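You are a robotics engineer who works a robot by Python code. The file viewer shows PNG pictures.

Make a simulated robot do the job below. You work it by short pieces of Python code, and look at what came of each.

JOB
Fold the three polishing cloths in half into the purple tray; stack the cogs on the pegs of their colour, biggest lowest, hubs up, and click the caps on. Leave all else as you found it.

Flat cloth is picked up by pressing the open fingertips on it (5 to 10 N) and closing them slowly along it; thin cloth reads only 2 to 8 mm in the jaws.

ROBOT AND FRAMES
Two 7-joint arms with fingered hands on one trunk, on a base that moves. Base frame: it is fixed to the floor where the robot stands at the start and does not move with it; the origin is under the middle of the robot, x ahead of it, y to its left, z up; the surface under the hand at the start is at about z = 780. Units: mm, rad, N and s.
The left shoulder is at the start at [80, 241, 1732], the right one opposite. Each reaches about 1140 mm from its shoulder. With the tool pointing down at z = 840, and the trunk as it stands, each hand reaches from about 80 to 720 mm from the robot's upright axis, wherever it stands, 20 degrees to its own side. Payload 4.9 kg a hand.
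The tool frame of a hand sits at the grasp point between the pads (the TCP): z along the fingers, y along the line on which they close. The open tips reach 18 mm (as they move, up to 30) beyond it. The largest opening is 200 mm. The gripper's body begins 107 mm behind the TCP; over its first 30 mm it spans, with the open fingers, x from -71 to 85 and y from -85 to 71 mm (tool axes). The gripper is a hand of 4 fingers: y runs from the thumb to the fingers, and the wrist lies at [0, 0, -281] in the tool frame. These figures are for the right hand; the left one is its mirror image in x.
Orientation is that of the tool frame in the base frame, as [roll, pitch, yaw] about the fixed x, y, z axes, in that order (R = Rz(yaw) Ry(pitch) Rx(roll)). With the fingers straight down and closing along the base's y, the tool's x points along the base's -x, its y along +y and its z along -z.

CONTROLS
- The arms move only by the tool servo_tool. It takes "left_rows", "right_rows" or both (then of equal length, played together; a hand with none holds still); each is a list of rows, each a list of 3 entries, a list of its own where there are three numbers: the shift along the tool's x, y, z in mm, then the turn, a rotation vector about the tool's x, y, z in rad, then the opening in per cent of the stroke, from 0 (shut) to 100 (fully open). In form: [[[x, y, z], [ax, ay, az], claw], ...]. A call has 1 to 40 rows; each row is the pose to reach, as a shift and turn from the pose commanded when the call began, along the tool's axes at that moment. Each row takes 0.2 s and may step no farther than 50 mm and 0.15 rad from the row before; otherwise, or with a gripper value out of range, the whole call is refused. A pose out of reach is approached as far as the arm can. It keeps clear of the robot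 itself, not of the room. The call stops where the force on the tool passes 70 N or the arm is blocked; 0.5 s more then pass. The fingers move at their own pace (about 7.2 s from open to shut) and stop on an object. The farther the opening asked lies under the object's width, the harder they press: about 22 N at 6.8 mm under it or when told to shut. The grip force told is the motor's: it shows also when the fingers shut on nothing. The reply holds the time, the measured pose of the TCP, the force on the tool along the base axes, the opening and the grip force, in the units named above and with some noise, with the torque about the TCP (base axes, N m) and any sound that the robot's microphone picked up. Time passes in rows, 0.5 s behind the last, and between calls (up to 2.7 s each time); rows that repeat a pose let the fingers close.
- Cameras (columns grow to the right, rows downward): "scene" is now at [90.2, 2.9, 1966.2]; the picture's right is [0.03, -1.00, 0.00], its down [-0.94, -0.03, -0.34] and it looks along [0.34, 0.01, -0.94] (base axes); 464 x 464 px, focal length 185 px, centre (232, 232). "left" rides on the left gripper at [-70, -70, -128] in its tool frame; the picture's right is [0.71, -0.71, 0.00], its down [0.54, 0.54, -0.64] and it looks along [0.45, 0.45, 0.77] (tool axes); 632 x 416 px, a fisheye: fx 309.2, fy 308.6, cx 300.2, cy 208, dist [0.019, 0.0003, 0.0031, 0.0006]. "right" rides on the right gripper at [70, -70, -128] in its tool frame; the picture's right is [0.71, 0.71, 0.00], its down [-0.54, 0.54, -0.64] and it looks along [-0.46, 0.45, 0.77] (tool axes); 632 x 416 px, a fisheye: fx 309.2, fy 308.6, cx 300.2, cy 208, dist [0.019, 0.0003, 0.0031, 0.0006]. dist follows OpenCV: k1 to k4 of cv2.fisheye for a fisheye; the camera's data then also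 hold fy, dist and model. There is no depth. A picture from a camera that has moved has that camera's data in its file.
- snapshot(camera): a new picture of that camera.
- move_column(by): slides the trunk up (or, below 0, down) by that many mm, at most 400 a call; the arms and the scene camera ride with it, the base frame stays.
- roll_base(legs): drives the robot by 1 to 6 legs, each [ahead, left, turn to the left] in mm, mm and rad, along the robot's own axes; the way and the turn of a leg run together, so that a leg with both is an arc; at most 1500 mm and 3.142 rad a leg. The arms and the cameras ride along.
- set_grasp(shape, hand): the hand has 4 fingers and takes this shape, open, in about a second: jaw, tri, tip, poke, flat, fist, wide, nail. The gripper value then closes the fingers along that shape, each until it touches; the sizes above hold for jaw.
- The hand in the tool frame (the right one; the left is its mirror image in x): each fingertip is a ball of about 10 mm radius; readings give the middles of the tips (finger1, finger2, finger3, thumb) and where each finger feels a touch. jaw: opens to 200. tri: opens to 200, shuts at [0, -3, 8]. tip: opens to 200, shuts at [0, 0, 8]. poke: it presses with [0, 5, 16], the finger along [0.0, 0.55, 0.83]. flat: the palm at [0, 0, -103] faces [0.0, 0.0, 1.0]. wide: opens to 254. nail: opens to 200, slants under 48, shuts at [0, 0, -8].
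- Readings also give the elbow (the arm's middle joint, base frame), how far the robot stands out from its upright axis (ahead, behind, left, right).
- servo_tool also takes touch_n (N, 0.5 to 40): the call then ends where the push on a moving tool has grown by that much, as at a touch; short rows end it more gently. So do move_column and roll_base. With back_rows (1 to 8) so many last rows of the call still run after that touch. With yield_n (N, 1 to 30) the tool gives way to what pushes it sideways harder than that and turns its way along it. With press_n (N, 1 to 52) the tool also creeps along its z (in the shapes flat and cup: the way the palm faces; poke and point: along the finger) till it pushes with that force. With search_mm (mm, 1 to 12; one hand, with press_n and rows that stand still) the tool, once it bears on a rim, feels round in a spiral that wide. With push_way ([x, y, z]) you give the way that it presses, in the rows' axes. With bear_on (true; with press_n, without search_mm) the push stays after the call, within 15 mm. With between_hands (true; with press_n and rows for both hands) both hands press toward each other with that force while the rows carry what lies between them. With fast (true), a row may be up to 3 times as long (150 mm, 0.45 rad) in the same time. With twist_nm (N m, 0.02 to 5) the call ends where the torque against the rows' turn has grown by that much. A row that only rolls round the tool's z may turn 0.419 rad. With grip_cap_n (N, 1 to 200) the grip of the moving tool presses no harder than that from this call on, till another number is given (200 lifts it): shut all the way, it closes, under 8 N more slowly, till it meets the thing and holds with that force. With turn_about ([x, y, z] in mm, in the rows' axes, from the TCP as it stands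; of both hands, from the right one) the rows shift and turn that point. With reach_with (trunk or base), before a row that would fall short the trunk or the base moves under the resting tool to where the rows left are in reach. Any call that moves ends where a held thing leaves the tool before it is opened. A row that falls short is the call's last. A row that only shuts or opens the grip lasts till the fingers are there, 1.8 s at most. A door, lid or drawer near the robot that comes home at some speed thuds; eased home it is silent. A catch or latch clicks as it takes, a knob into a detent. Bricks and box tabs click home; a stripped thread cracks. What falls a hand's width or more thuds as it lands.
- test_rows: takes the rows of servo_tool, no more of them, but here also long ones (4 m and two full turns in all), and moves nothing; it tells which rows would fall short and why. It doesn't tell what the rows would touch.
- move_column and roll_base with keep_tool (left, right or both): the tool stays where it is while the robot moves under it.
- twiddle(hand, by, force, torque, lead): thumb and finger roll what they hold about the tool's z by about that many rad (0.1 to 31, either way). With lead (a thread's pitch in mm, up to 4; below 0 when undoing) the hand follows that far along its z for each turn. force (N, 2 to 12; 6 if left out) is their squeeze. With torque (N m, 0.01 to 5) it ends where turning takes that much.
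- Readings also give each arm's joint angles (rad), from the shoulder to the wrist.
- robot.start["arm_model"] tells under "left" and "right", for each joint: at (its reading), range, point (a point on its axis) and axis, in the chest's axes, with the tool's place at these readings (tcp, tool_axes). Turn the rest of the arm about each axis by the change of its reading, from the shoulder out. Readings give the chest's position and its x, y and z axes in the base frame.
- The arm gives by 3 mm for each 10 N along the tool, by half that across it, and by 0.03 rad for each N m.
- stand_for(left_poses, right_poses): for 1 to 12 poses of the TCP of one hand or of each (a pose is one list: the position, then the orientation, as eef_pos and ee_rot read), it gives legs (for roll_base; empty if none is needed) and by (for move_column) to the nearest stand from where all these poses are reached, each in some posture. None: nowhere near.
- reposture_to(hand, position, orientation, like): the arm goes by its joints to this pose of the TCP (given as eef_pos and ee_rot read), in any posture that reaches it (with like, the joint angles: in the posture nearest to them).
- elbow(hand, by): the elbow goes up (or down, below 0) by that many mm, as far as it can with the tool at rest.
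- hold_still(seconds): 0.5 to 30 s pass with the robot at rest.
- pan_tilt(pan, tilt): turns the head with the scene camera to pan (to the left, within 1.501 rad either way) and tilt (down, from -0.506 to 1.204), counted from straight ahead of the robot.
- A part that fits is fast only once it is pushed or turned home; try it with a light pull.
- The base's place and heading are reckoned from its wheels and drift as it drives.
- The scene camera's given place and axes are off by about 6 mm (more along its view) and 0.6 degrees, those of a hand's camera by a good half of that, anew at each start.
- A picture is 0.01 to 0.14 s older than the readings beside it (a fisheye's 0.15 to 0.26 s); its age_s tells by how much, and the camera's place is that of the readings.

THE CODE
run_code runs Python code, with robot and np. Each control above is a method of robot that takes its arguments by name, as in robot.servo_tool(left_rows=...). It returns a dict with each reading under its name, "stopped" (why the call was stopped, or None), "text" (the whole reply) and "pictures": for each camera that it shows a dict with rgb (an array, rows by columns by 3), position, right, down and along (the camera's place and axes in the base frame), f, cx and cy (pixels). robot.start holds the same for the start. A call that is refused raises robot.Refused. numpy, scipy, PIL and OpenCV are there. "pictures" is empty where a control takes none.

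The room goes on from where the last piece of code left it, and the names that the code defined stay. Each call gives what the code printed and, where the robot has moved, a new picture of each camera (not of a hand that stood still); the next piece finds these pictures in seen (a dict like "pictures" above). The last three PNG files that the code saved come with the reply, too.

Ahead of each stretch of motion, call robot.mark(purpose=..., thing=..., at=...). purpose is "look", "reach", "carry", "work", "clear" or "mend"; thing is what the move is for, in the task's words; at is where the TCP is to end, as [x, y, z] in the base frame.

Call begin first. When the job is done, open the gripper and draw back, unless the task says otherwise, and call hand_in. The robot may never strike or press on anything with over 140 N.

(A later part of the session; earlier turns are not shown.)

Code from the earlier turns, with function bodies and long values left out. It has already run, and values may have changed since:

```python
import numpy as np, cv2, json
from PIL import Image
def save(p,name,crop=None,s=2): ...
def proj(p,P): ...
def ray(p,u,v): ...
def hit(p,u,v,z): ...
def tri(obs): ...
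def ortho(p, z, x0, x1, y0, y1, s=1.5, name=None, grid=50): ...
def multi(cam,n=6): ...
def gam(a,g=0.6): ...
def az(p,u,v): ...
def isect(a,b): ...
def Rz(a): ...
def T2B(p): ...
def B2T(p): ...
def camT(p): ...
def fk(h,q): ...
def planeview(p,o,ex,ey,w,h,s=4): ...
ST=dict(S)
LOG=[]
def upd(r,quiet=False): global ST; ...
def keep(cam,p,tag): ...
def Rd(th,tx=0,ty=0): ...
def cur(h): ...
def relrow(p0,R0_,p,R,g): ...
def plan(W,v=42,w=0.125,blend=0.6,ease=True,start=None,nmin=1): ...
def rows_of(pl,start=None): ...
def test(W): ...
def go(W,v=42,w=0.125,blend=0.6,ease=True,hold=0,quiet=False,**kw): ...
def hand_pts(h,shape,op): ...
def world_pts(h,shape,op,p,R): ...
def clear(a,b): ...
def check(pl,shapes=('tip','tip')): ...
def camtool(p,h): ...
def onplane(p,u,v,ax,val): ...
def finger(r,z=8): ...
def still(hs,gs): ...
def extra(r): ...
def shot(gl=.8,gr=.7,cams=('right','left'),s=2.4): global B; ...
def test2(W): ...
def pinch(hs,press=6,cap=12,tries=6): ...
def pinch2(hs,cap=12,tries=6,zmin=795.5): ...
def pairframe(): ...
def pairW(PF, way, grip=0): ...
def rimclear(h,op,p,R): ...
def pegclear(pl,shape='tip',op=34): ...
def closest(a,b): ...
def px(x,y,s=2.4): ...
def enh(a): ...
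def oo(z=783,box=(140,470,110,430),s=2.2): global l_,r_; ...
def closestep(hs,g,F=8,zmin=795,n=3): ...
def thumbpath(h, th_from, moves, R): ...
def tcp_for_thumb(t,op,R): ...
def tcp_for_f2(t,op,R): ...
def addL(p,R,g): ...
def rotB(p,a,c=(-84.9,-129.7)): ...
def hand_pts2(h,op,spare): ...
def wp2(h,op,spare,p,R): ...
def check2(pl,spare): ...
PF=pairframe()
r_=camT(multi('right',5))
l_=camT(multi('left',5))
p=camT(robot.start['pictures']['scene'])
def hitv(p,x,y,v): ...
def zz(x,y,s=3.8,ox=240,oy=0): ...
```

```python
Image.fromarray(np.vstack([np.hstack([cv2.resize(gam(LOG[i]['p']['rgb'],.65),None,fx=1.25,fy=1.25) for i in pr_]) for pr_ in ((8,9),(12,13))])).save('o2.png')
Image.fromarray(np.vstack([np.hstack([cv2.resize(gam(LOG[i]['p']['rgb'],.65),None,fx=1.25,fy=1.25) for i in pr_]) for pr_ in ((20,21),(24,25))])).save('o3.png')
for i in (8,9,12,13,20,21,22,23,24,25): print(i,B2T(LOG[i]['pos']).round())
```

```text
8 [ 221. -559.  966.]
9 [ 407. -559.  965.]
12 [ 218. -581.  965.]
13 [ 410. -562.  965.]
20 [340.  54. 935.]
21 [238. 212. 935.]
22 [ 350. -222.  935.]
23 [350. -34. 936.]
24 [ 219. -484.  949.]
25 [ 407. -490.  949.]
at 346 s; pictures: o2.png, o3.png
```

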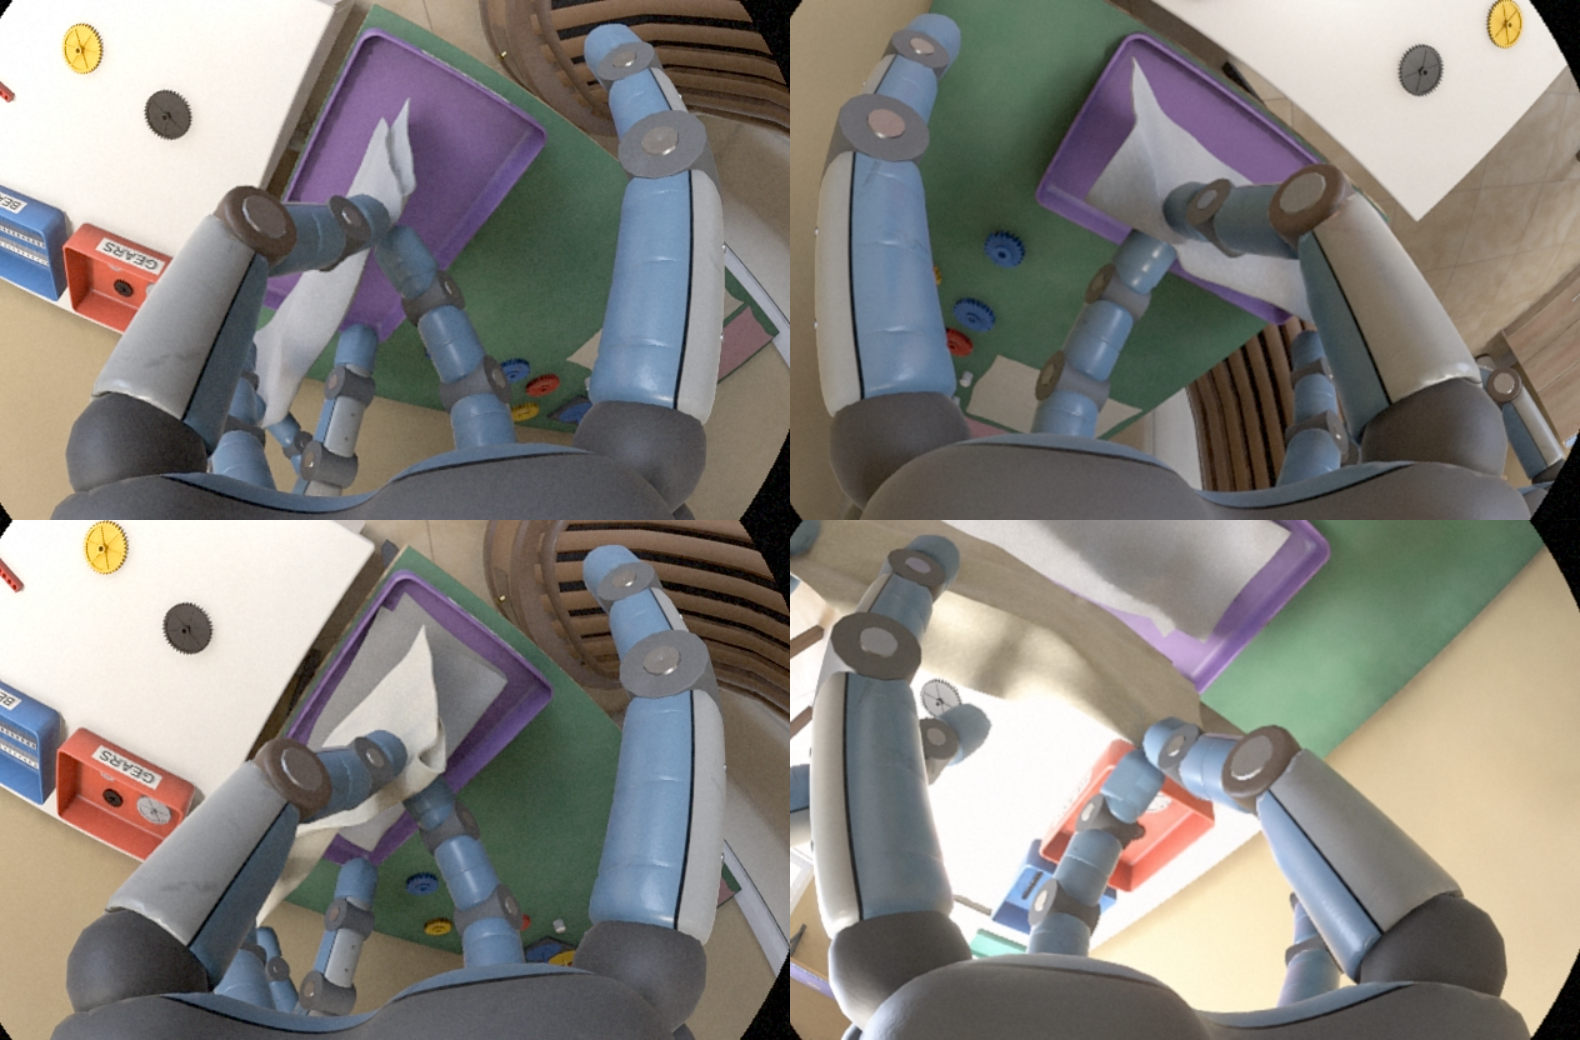

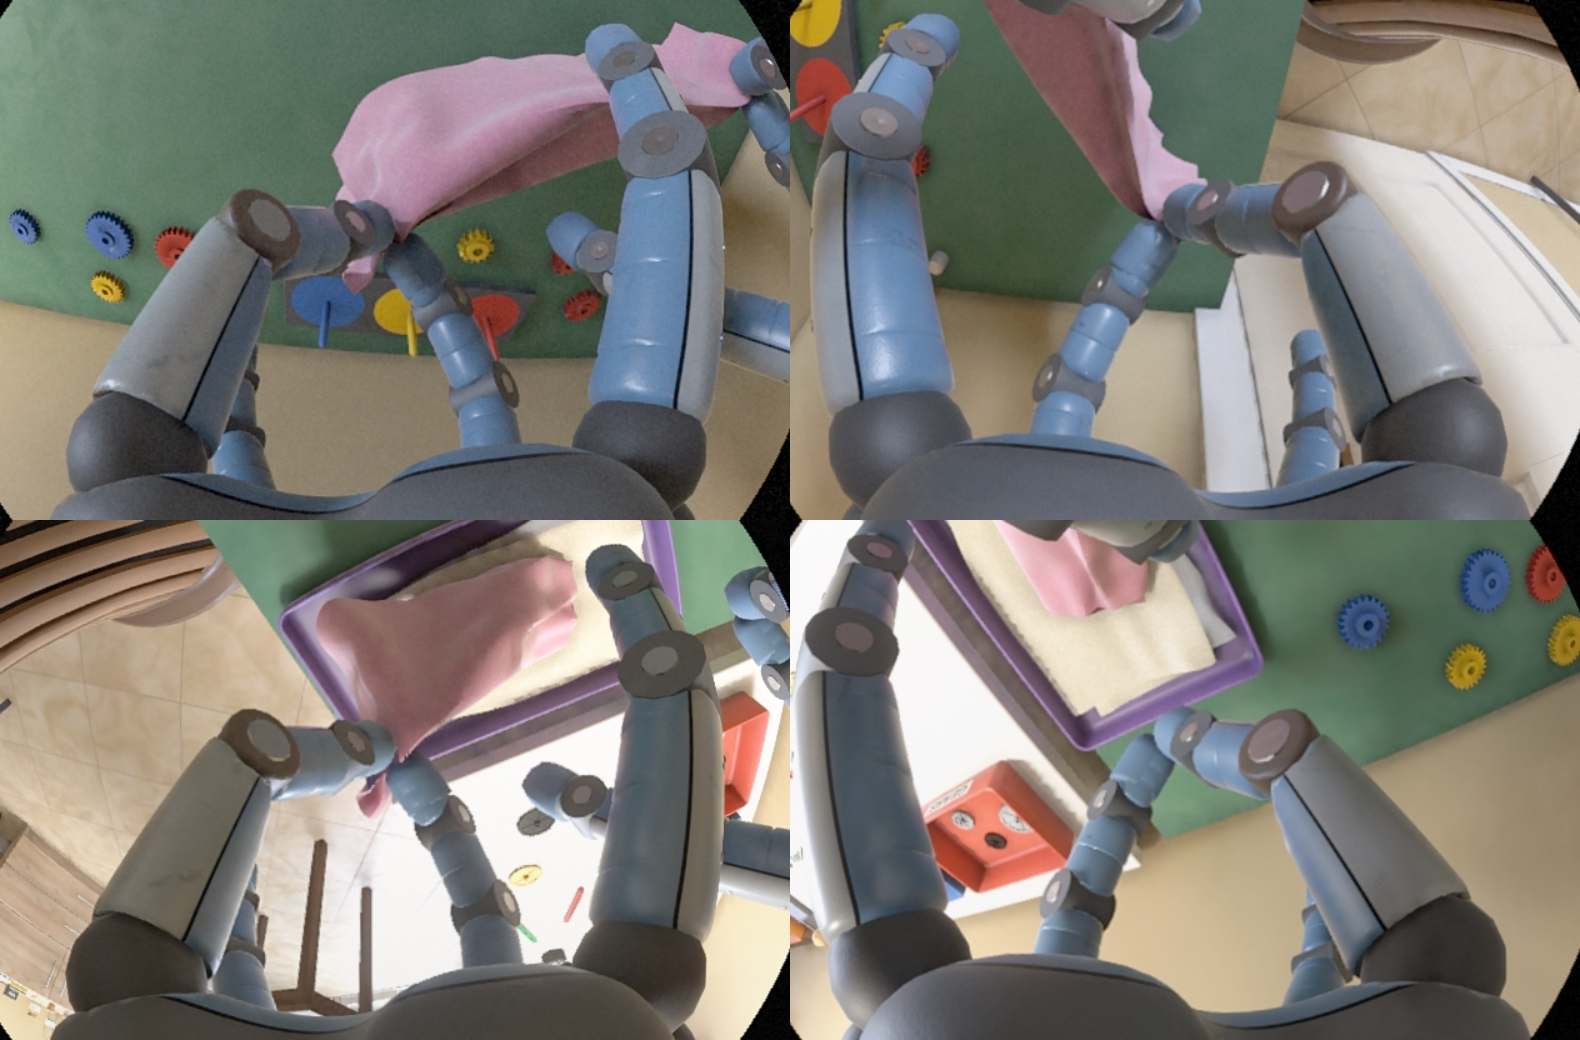

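```python
PF['D']=180.5
W=pairW(PF,[(317,-474,948,0,0,0)])
r=go(W,v=4,w=0.05,hold=2); extra(r)
print(ST['left_fingertips'],ST['right_fingertips'])
shot(.65,.65)
```

```text
t=347.2 stopped=None
 left T[ 407.7 -475.6  947.7] F[ 0.4  0.4 -0.7] open 16.0 grip 11.5
 right T[ 225.9 -470.1  947.7] F[ 0.3 -2.2 -1.2] open 16.7 grip 11.7
[]
[[-114.8, -0.4, 6.2], [0.0, 8.6, 3.3], [115.0, -0.6, 5.8], [0.0, -10.9, 4.7]] [[116.5, -0.3, 6.3], [1.8, 14.6, 3.8], [-115.1, -0.2, 6.3], [-0.6, -5.6, 4.6]]
at 349 s; pictures: scene, right, left, r.png, l.png
```

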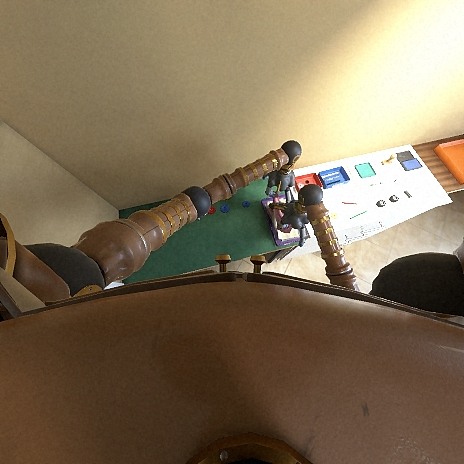

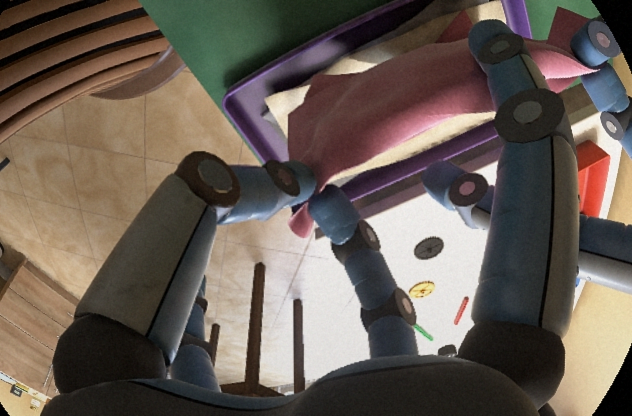

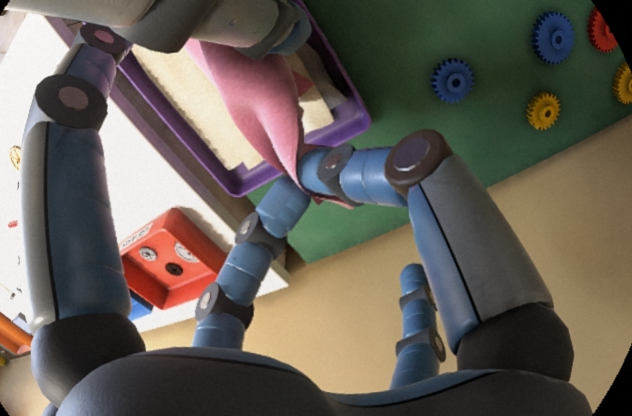

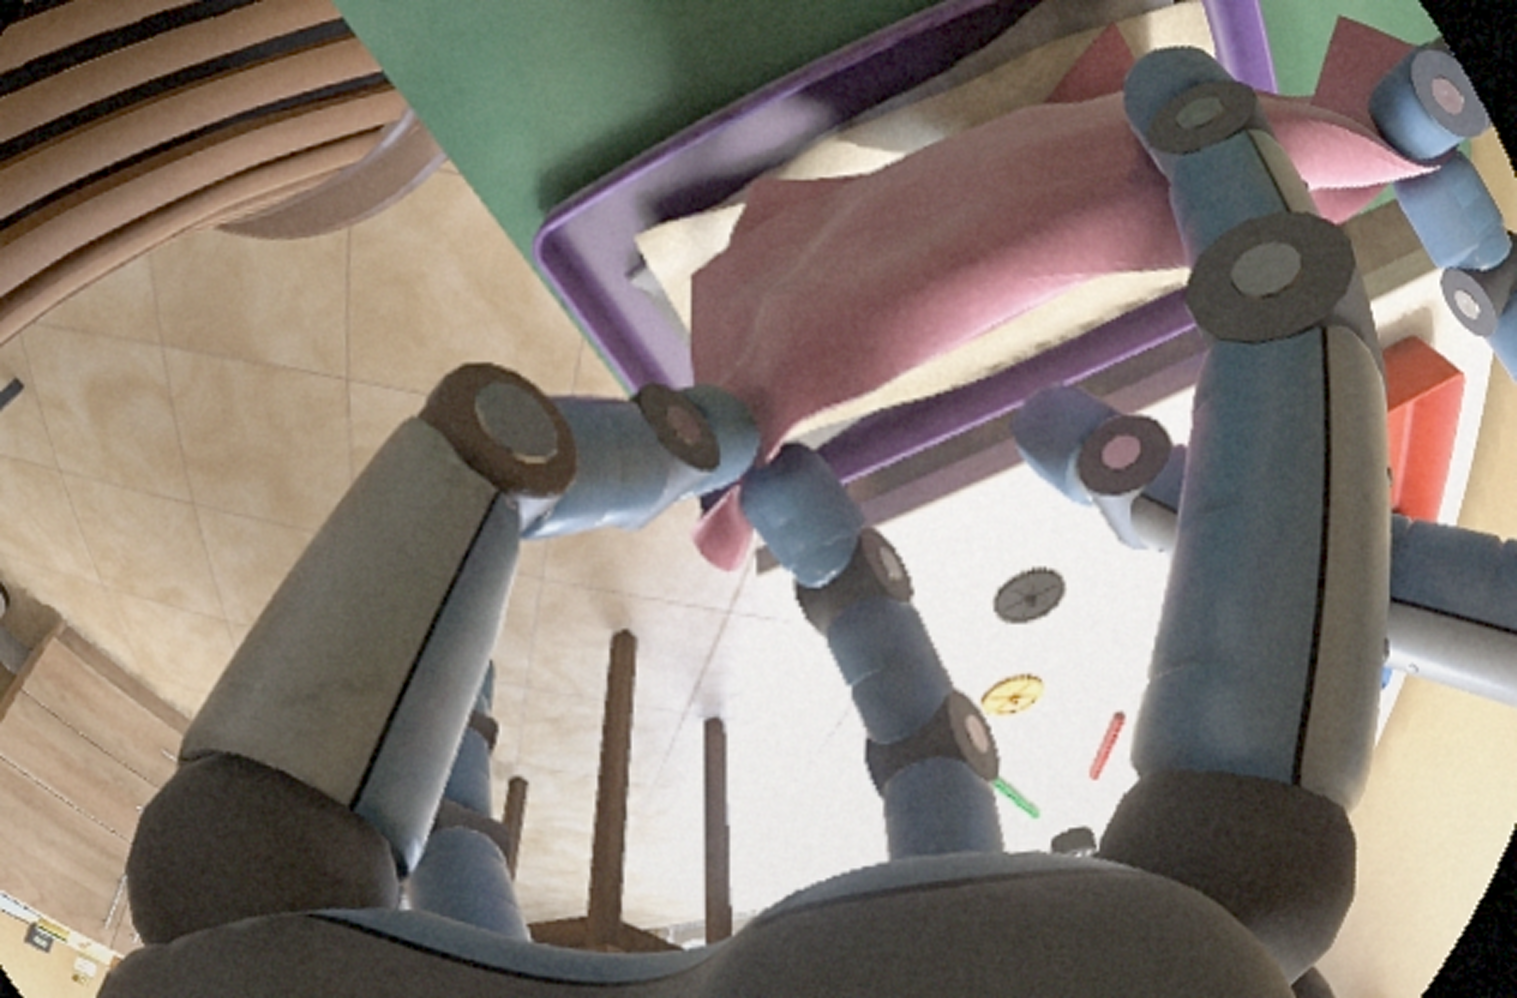

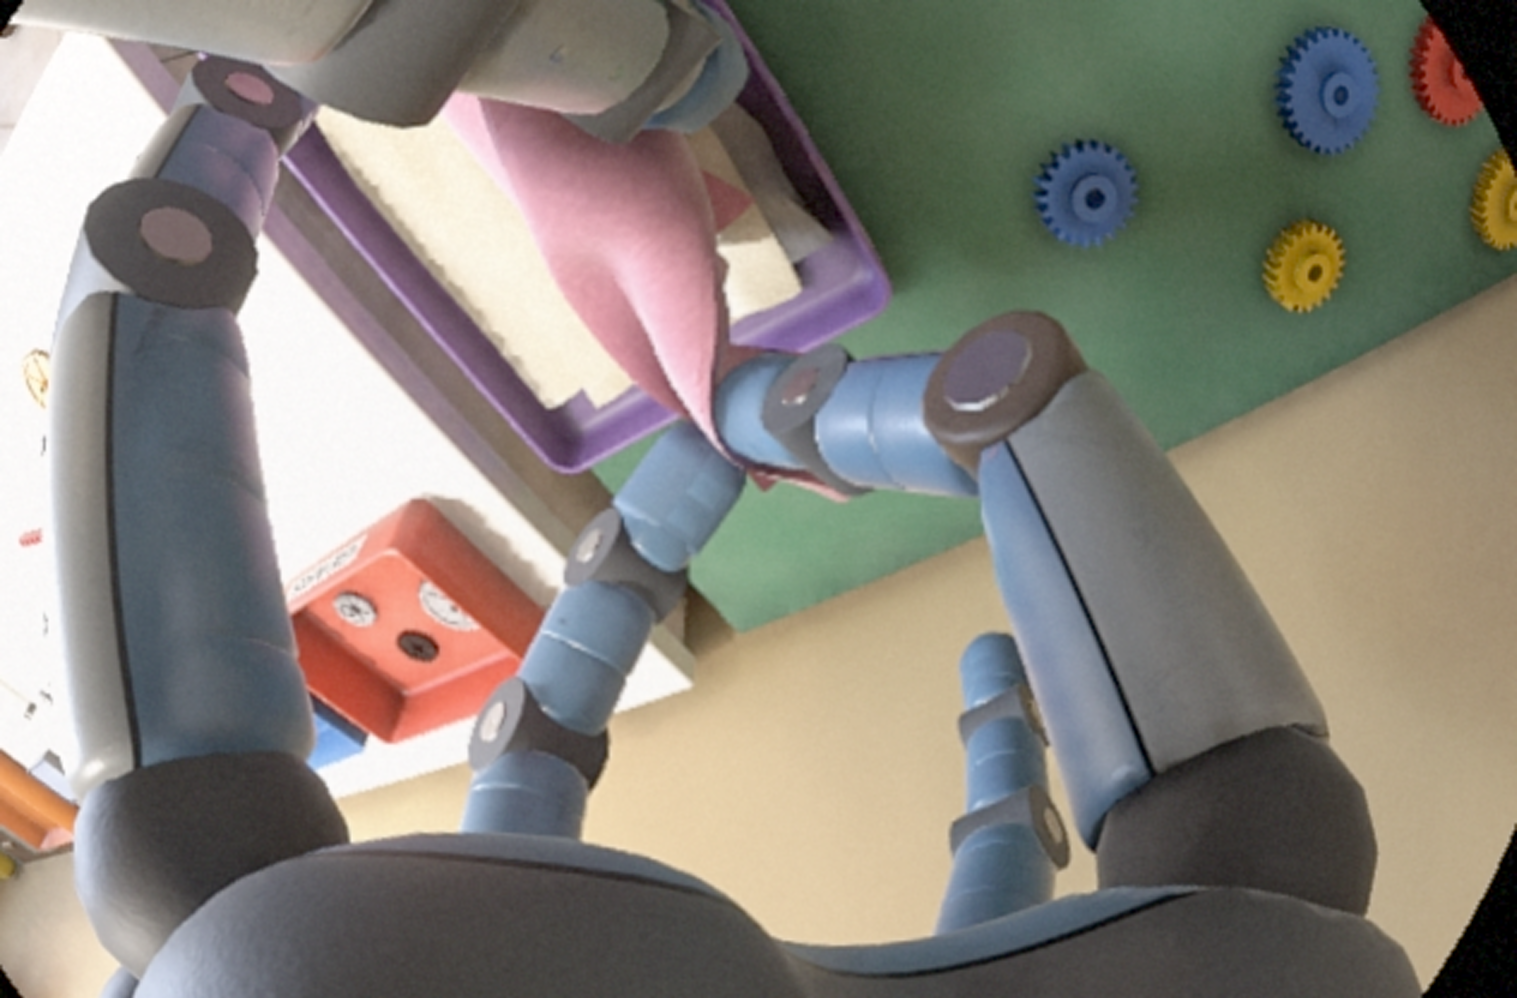

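```python
PF['D']=187.5
W=pairW(PF,[(319,-468,950,0,0,0)])
r=go(W,v=4,w=0.05,hold=2); extra(r)
print(ST['left_fingertips'],ST['right_fingertips'])
shot(.65,.65)
```

```text
t=350.1 stopped=None
 left T[ 413.1 -469.1  949.9] F[-0.8  0.4  0.5] open 16.0 grip 12.4
 right T[ 223.9 -463.6  950.6] F[-0.1 -1.6 -1.8] open 16.7 grip 11.5
[]
[[-114.8, -0.4, 6.2], [0.0, 8.6, 3.3], [115.0, -0.6, 5.8], [0.0, -10.9, 4.7]] [[116.5, -0.3, 6.3], [1.8, 14.6, 3.8], [-115.1, -0.2, 6.3], [-0.6, -5.6, 4.6]]
at 350 s; pictures: scene, right, left, r.png, l.png
```

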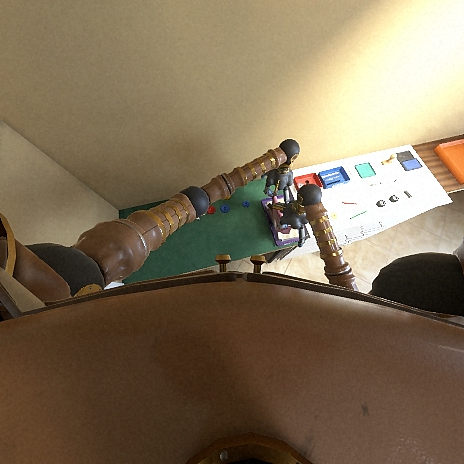

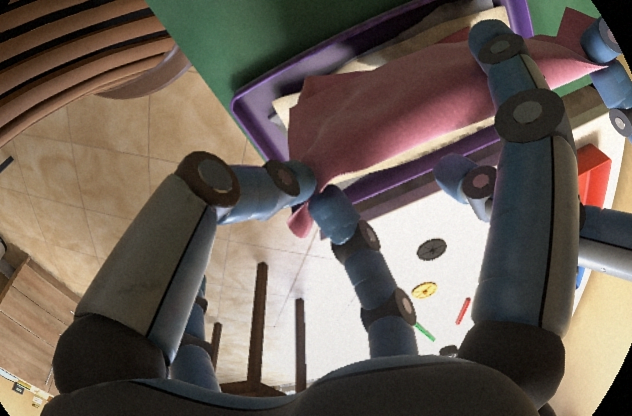

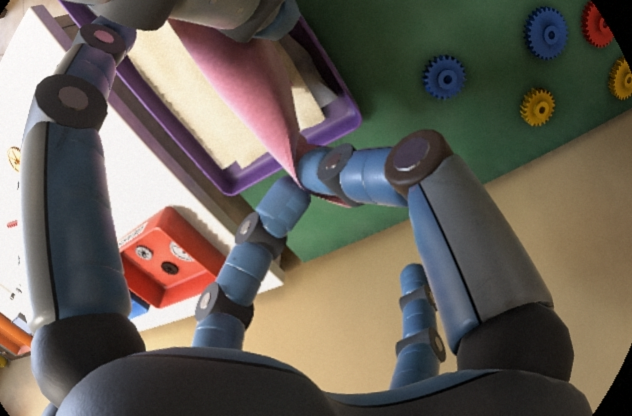

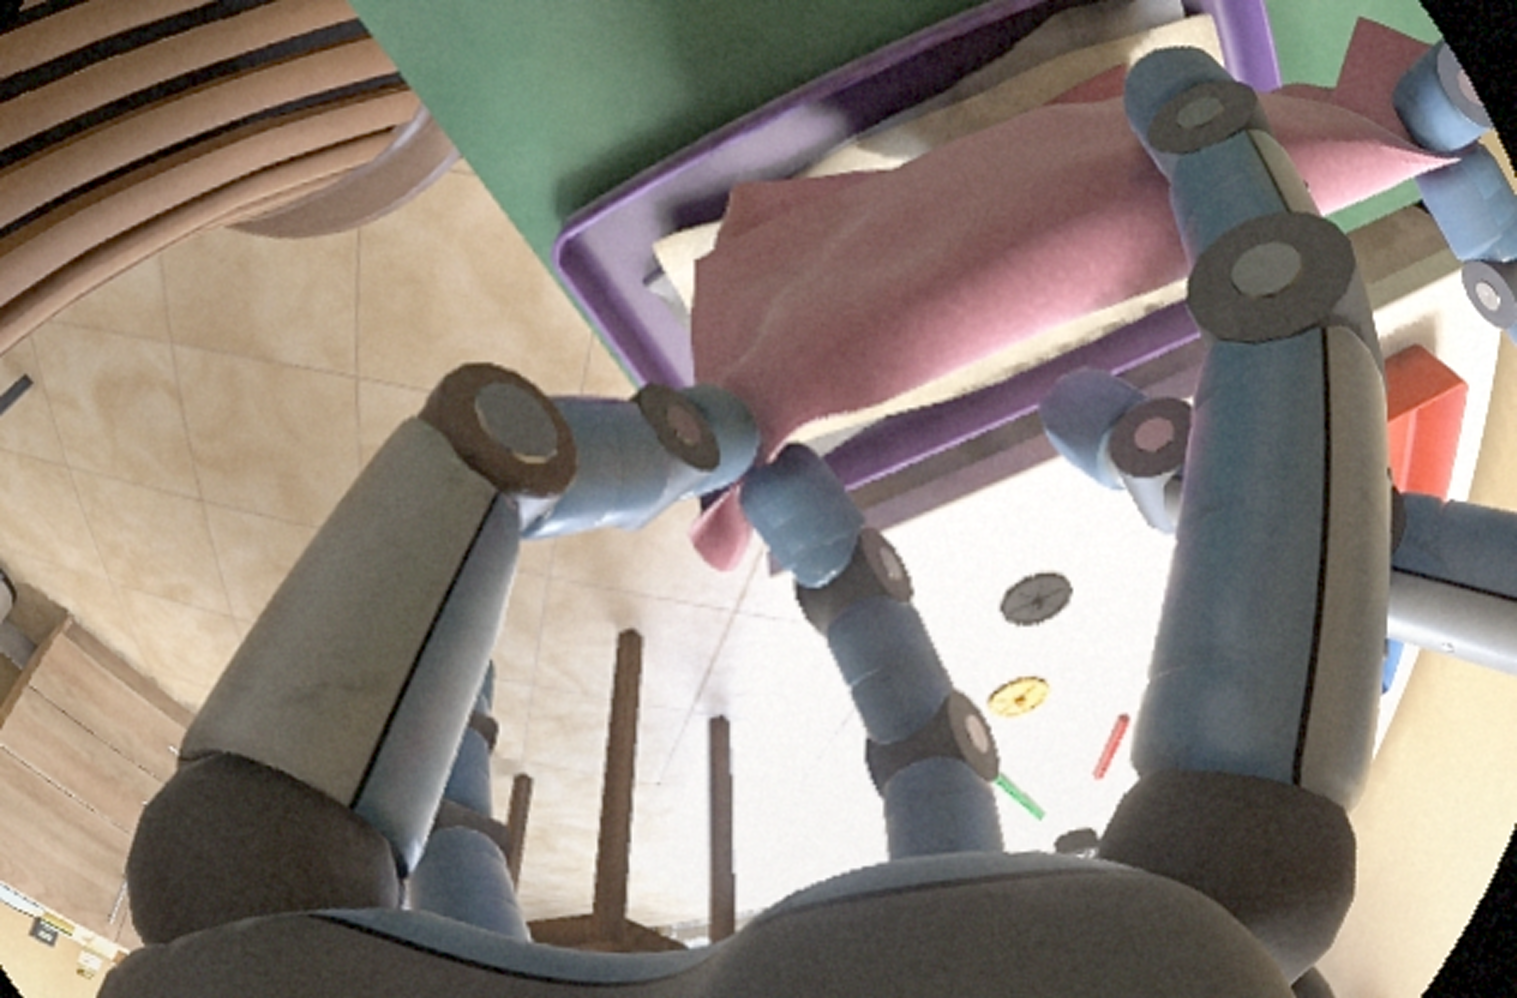

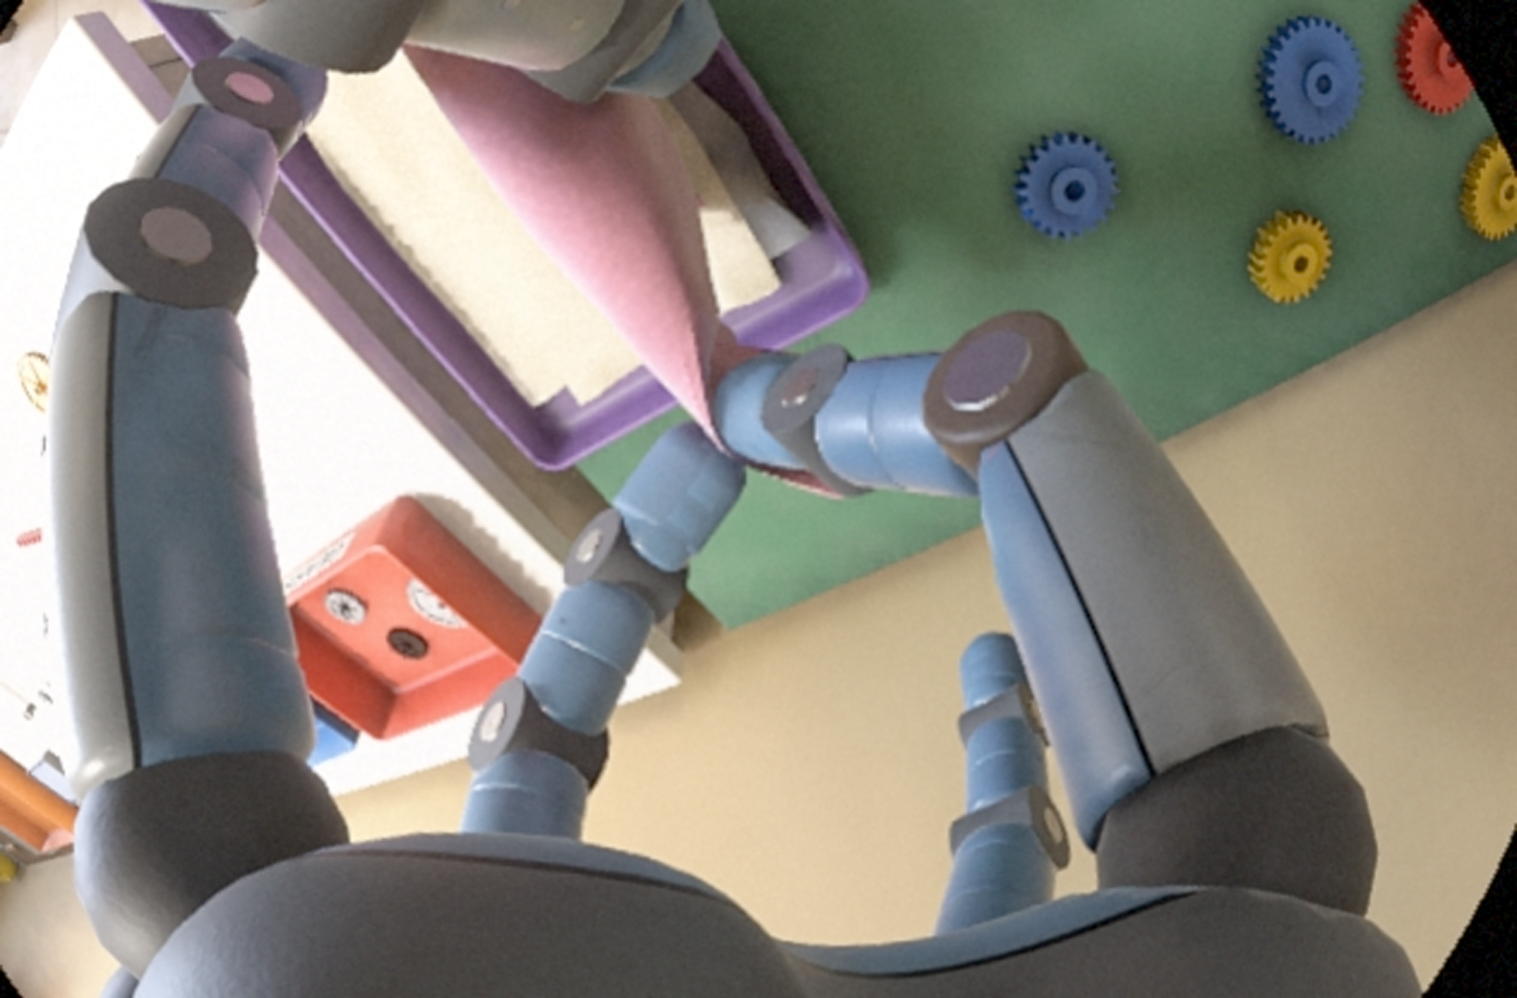

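```python
r_=camT(multi('right',5)); l_=camT(multi('left',5))
for nm,q in [('top near',(697,262)),('bot near',(735,184)),('bot edge',(890,169)),('top edge',(900,165)),('top edge',(1000,122)),('top edge',(1120,95)),('bot edge',(1045,103)),('bot edge',(1125,65)),('top edge',(1270,90)),('top edge',(1335,90)),('B',(1360,18))]:
    print(nm,q,[hitv(r_,*px(*q),v).round().tolist() for v in (-440,-450,-460,-470)])
for q in [(660,100),(690,170),(705,250),(718,315),(765,350)]:
    print('L',q,[hitv(l_,*px(*q),v).round().tolist() for v in (-440,-450,-460,-470)])
save(gam(r_['rgb'],.6),'zr.png',(240,0,632,260),3.8)
sc=multi('scene',6); save(gam(sc['rgb'],.8),'zs.png',(245,160,335,260),10)
```

```text
top near (697, 262) [[230.0, -440.0, 889.0], [223.0, -450.0, 858.0], [217.0, -460.0, 827.0], [210.0, -470.0, 796.0]]
bot near (735, 184) [[243.0, -440.0, 832.0], [239.0, -450.0, 792.0], [234.0, -460.0, 751.0], [230.0, -470.0, 711.0]]
bot edge (890, 169) [[287.0, -440.0, 893.0], [290.0, -450.0, 862.0], [292.0, -460.0, 832.0], [295.0, -470.0, 801.0]]
top edge (900, 165) [[290.0, -440.0, 894.0], [293.0, -450.0, 863.0], [296.0, -460.0, 833.0], [299.0, -470.0, 802.0]]
top edge (1000, 122) [[318.0, -440.0, 895.0], [326.0, -450.0, 865.0], [333.0, -460.0, 835.0], [341.0, -470.0, 805.0]]
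top edge (1120, 95) [[345.0, -440.0, 911.0], [357.0, -450.0, 884.0], [369.0, -460.0, 856.0], [382.0, -470.0, 829.0]]
bot edge (1045, 103) [[331.0, -440.0, 895.0], [341.0, -450.0, 865.0], [351.0, -460.0, 835.0], [361.0, -470.0, 805.0]]
bot edge (1125, 65) [[358.0, -440.0, 891.0], [372.0, -450.0, 861.0], [387.0, -460.0, 830.0], [401.0, -470.0, 799.0]]
top edge (1270, 90) [[368.0, -440.0, 941.0], [384.0, -450.0, 919.0], [400.0, -460.0, 896.0], [415.0, -470.0, 873.0]]
top edge (1335, 90) [[377.0, -440.0, 953.0], [394.0, -450.0, 932.0], [412.0, -460.0, 911.0], [429.0, -470.0, 890.0]]
B (1360, 18) [[418.0, -440.0, 919.0], [442.0, -450.0, 893.0], [466.0, -460.0, 867.0], [490.0, -470.0, 840.0]]
L (660, 100) [[344.0, -440.0, 919.0], [348.0, -450.0, 857.0], [351.0, -460.0, 796.0], [354.0, -470.0, 734.0]]
L (690, 170) [[358.0, -440.0, 938.0], [366.0, -450.0, 884.0], [375.0, -460.0, 829.0], [383.0, -470.0, 775.0]]
L (705, 250) [[365.0, -440.0, 967.0], [377.0, -450.0, 924.0], [388.0, -460.0, 881.0], [399.0, -470.0, 838.0]]
L (718, 315) [[370.0, -440.0, 984.0], [383.0, -450.0, 947.0], [396.0, -460.0, 911.0], [409.0, -470.0, 874.0]]
L (765, 350) [[383.0, -440.0, 973.0], [401.0, -450.0, 932.0], [420.0, -460.0, 891.0], [438.0, -470.0, 850.0]]
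at 350 s; pictures: zr.png, zs.png
```

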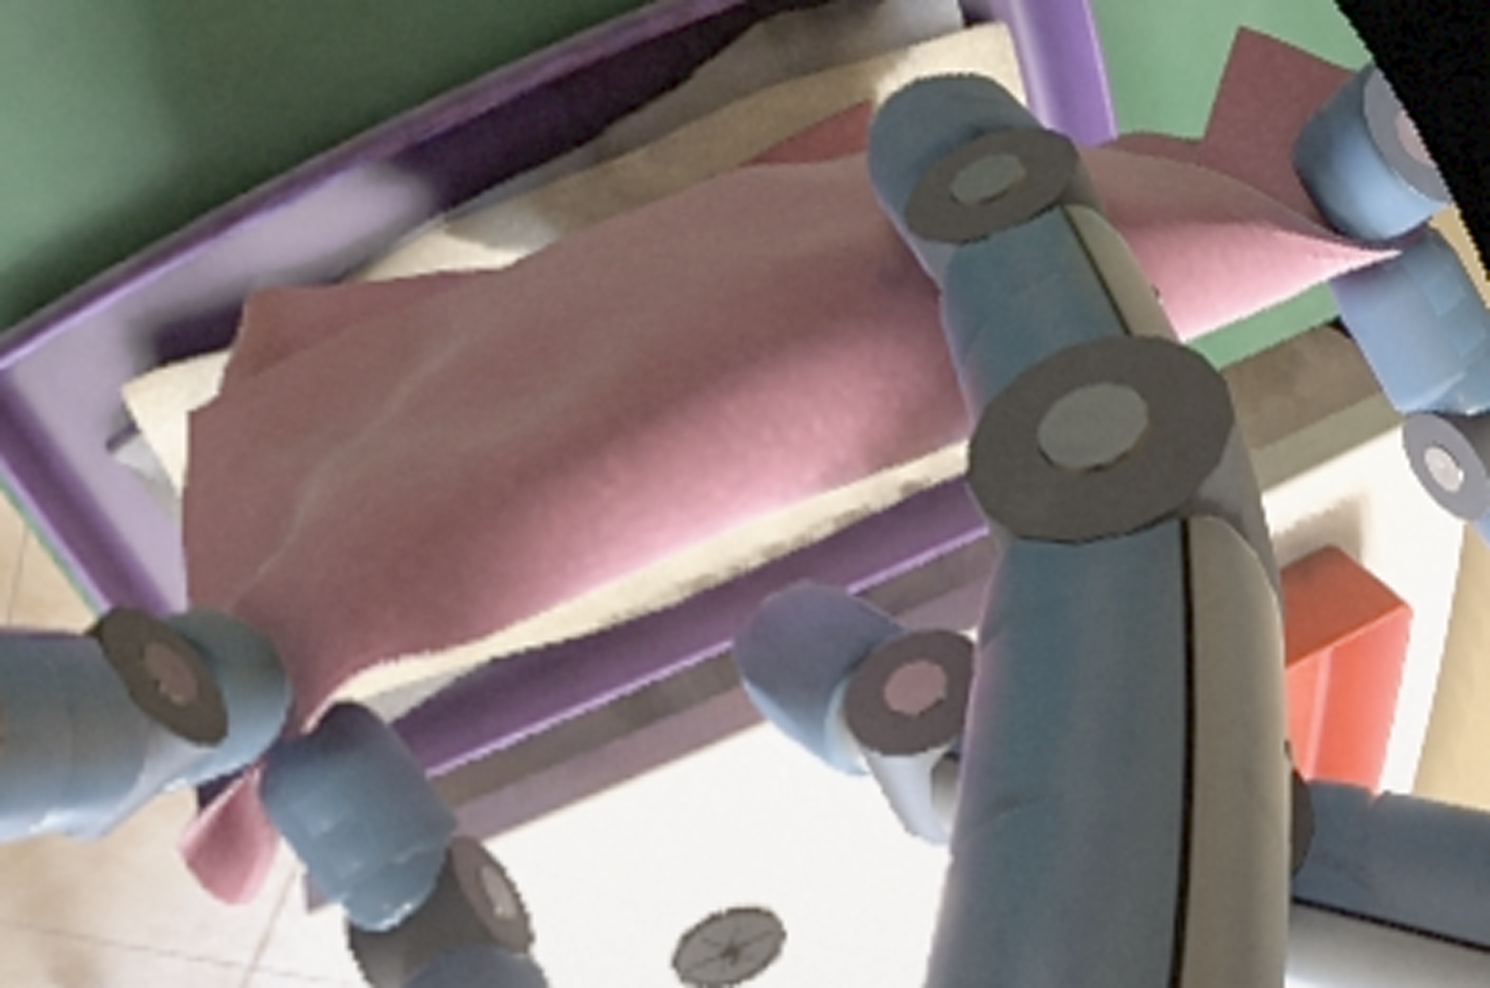

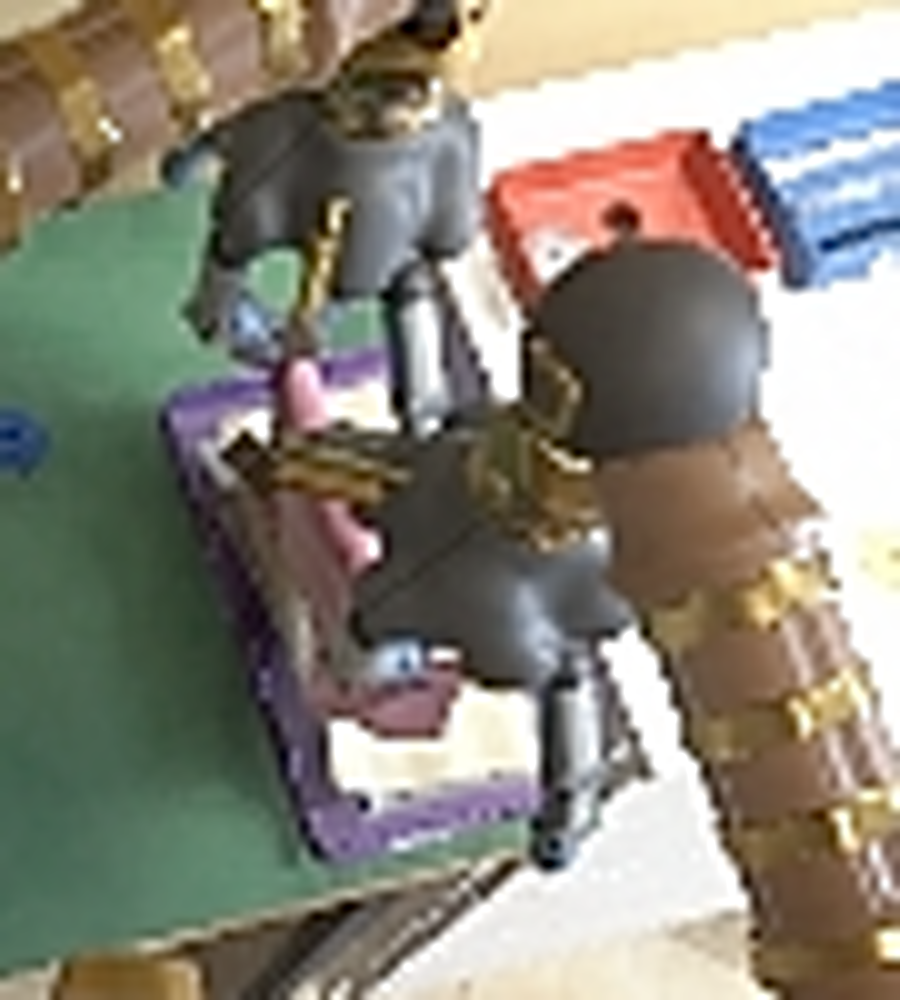

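```python
s_=camT(sc)
for q in [(440,738),(360,715),(455,680),(330,715),(290,600),(400,660),(320,855),(170,410)]:
    print(q,[hit(s_,245+(q[0]+.5)/10-.5,160+(q[1]+.5)/10-.5,z).round().tolist() for z in (817,850,890,930)])
for q in [(725,570),(692,535),(745,500)]:
    print(q,[hit(r_,*px(*q),z).round().tolist() for z in (880,910,925,940)])
print(s_['position'])
```

```text
(440, 738) [[221.0, -517.0, 817.0], [212.0, -504.0, 850.0], [202.0, -488.0, 890.0], [192.0, -472.0, 930.0]]
(360, 715) [[245.0, -479.0, 817.0], [236.0, -467.0, 850.0], [224.0, -452.0, 890.0], [213.0, -438.0, 930.0]]
(455, 680) [[251.0, -538.0, 817.0], [242.0, -524.0, 850.0], [230.0, -507.0, 890.0], [218.0, -490.0, 930.0]]
(330, 715) [[249.0, -463.0, 817.0], [240.0, -451.0, 850.0], [228.0, -437.0, 890.0], [217.0, -423.0, 930.0]]
(290, 600) [[322.0, -464.0, 817.0], [310.0, -453.0, 850.0], [295.0, -439.0, 890.0], [280.0, -425.0, 930.0]]
(400, 660) [[271.0, -512.0, 817.0], [260.0, -499.0, 850.0], [248.0, -483.0, 890.0], [235.0, -467.0, 930.0]]
(320, 855) [[174.0, -430.0, 817.0], [167.0, -420.0, 850.0], [159.0, -407.0, 890.0], [150.0, -395.0, 930.0]]
(170, 410) [[456.0, -435.0, 817.0], [440.0, -425.0, 850.0], [420.0, -412.0, 890.0], [400.0, -400.0, 930.0]]
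(725, 570) [[175.0, -553.0, 880.0], [189.0, -527.0, 910.0], [196.0, -514.0, 925.0], [204.0, -501.0, 940.0]]
(692, 535) [[173.0, -531.0, 880.0], [188.0, -508.0, 910.0], [195.0, -497.0, 925.0], [203.0, -485.0, 940.0]]
(745, 500) [[198.0, -526.0, 880.0], [209.0, -504.0, 910.0], [214.0, -493.0, 925.0], [220.0, -482.0, 940.0]]
[ -31.80165085 -127.39774332 1786.1       ]
at 350 s; pictures: none, as the robot has not moved
```

```python
sc=multi('scene',12); s_=camT(sc)
x0,y0,x1,y1,S_=260,195,305,250,20
im=cv2.resize(gam(sc['rgb'],.7)[y0:y1,x0:x1],None,fx=S_,fy=S_,interpolation=cv2.INTER_LANCZOS4).astype(np.uint8).copy()
im2=im.copy()
def dot(X,t,c=(255,255,0)):
    uv=proj(s_,np.array(X,float)); q=(int((uv[0]-x0+.5)*S_),int((uv[1]-y0+.5)*S_)); cv2.circle(im2,q,3,c,-1); cv2.putText(im2,t,(q[0]+4,q[1]),0,0.45,c,1)
for z in (797,815,835,855): dot(hit(r_,*px(735,184),z),str(z))
for z in (835,855,875): dot(hit(r_,*px(697,262),z),str(z),(0,255,255))
for z in (797,820,840): dot(hit(r_,*px(890,169),z),str(z),(0,255,0))
dot(hit(r_,*px(553,255),817),'rim',(255,255,255)); dot(hit(r_,*px(652,243),797),'beige',(255,255,255))
dot(cur('right')[0],'tcp',(255,0,0))
Image.fromarray(np.hstack([im,im2])).save('zs.png')
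for q in [(405,50),(470,160),(560,270),(640,360)]: print([hit(l_,*px(*q),z).round().tolist() for z in (800,825,870)])
```

```text
[[275.0, -525.0, 800.0], [280.0, -515.0, 825.0], [290.0, -497.0, 870.0]]
[[326.0, -532.0, 800.0], [327.0, -522.0, 825.0], [328.0, -503.0, 870.0]]
[[384.0, -532.0, 800.0], [379.0, -522.0, 825.0], [372.0, -503.0, 870.0]]
[[436.0, -530.0, 800.0], [427.0, -519.0, 825.0], [411.0, -501.0, 870.0]]
at 350 s; pictures: zs.png
```

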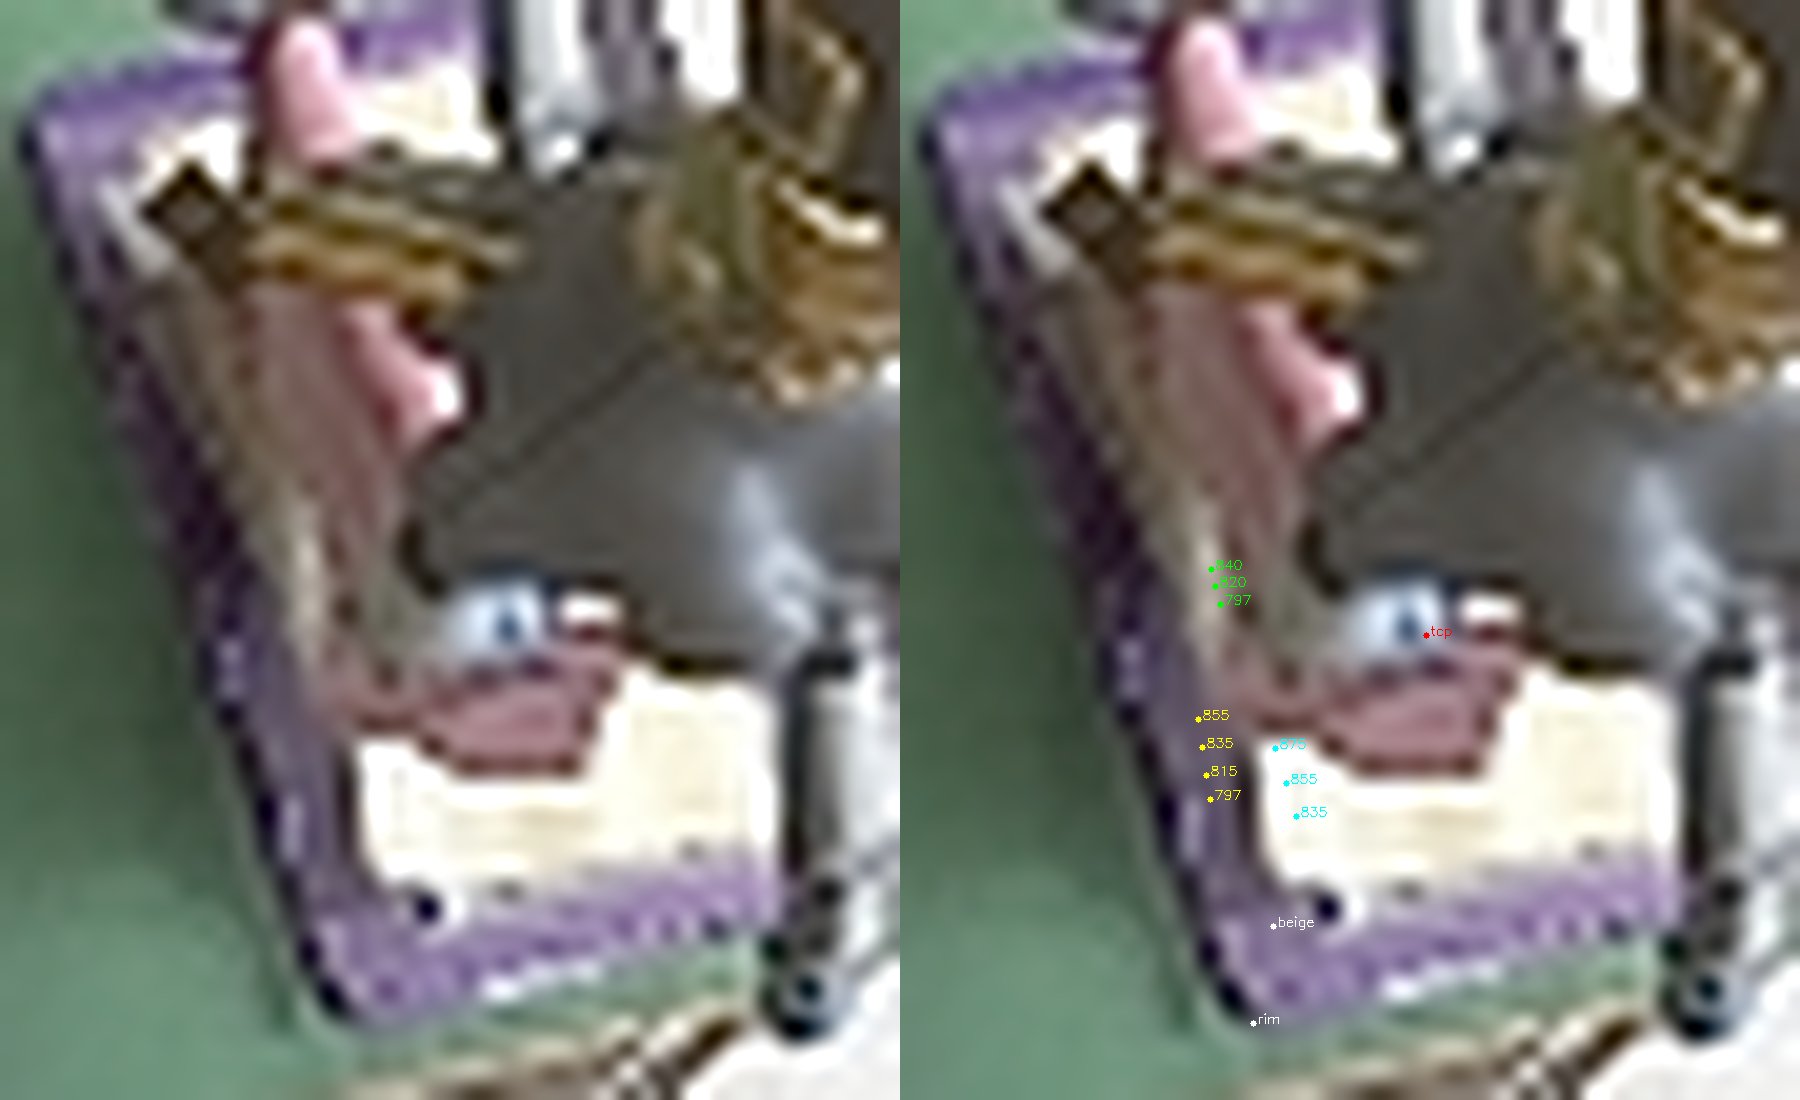

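```python
PF['D']=186.5
way=[(316,-420,962,0,0,0),(312,-350,958,0,0,0),(311,-338,935,0,0,0),(311,-355,902,0,0,0),(312,-395,886,0,0,0),(315,-440,890,0,0,0)]
W=pairW(PF,way)
pl=plan(W,v=15,w=0.05)
print(len(pl['left']),check2(pl,dict(left=116,right=116)))
t=robot.test_rows(**rows_of(pl)); print(t['text'])
```

```text
20 [25, 24, 24, 24, 24, 24, 24, 24, 24, 24, 24, 24, 24, 24, 24, 24, 24, 24, 24, 24]
every row is in reach
left fingertips at the last pose, as now bent (base frame): [[414.0, -363.0, 889.0], [519.0, -315.0, 888.0], [617.0, -253.0, 881.0], [510.0, -298.0, 887.0]]
right fingertips at the last pose, as now bent (base frame): [[433.0, -296.0, 886.0], [343.0, -367.0, 886.0], [236.0, -415.0, 882.0], [331.0, -350.0, 886.0]]
at 350 s; pictures: scene
```

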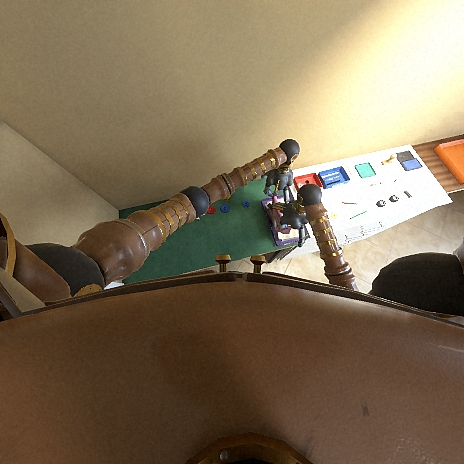

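```python
robot.mark(purpose='work',thing='pink polishing cloth',at=T2B(np.array([315,-440,890.])).tolist())
r=go(W,v=15,w=0.05,hold=1); extra(r)
print(ST['left_fingertips'],ST['right_fingertips'])
shot(.65,.65)
```

```text
t=354.7 stopped=None
 left T[ 408.5 -441.2  890.6] F[1.3 0.3 0.4] open 16.0 grip 11.8
 right T[ 220.6 -435.6  889.8] F[ 0.7  1.4 -0.6] open 16.7 grip 12.0
[]
[[-114.8, -0.4, 6.2], [0.9, 8.2, 3.6], [115.0, -0.6, 5.8], [0.0, -10.9, 4.7]] [[116.5, -0.3, 6.3], [1.8, 14.6, 3.8], [-115.1, -0.2, 6.3], [-0.6, -5.6, 4.6]]
at 357 s; pictures: scene, right, left, r.png, l.png
```

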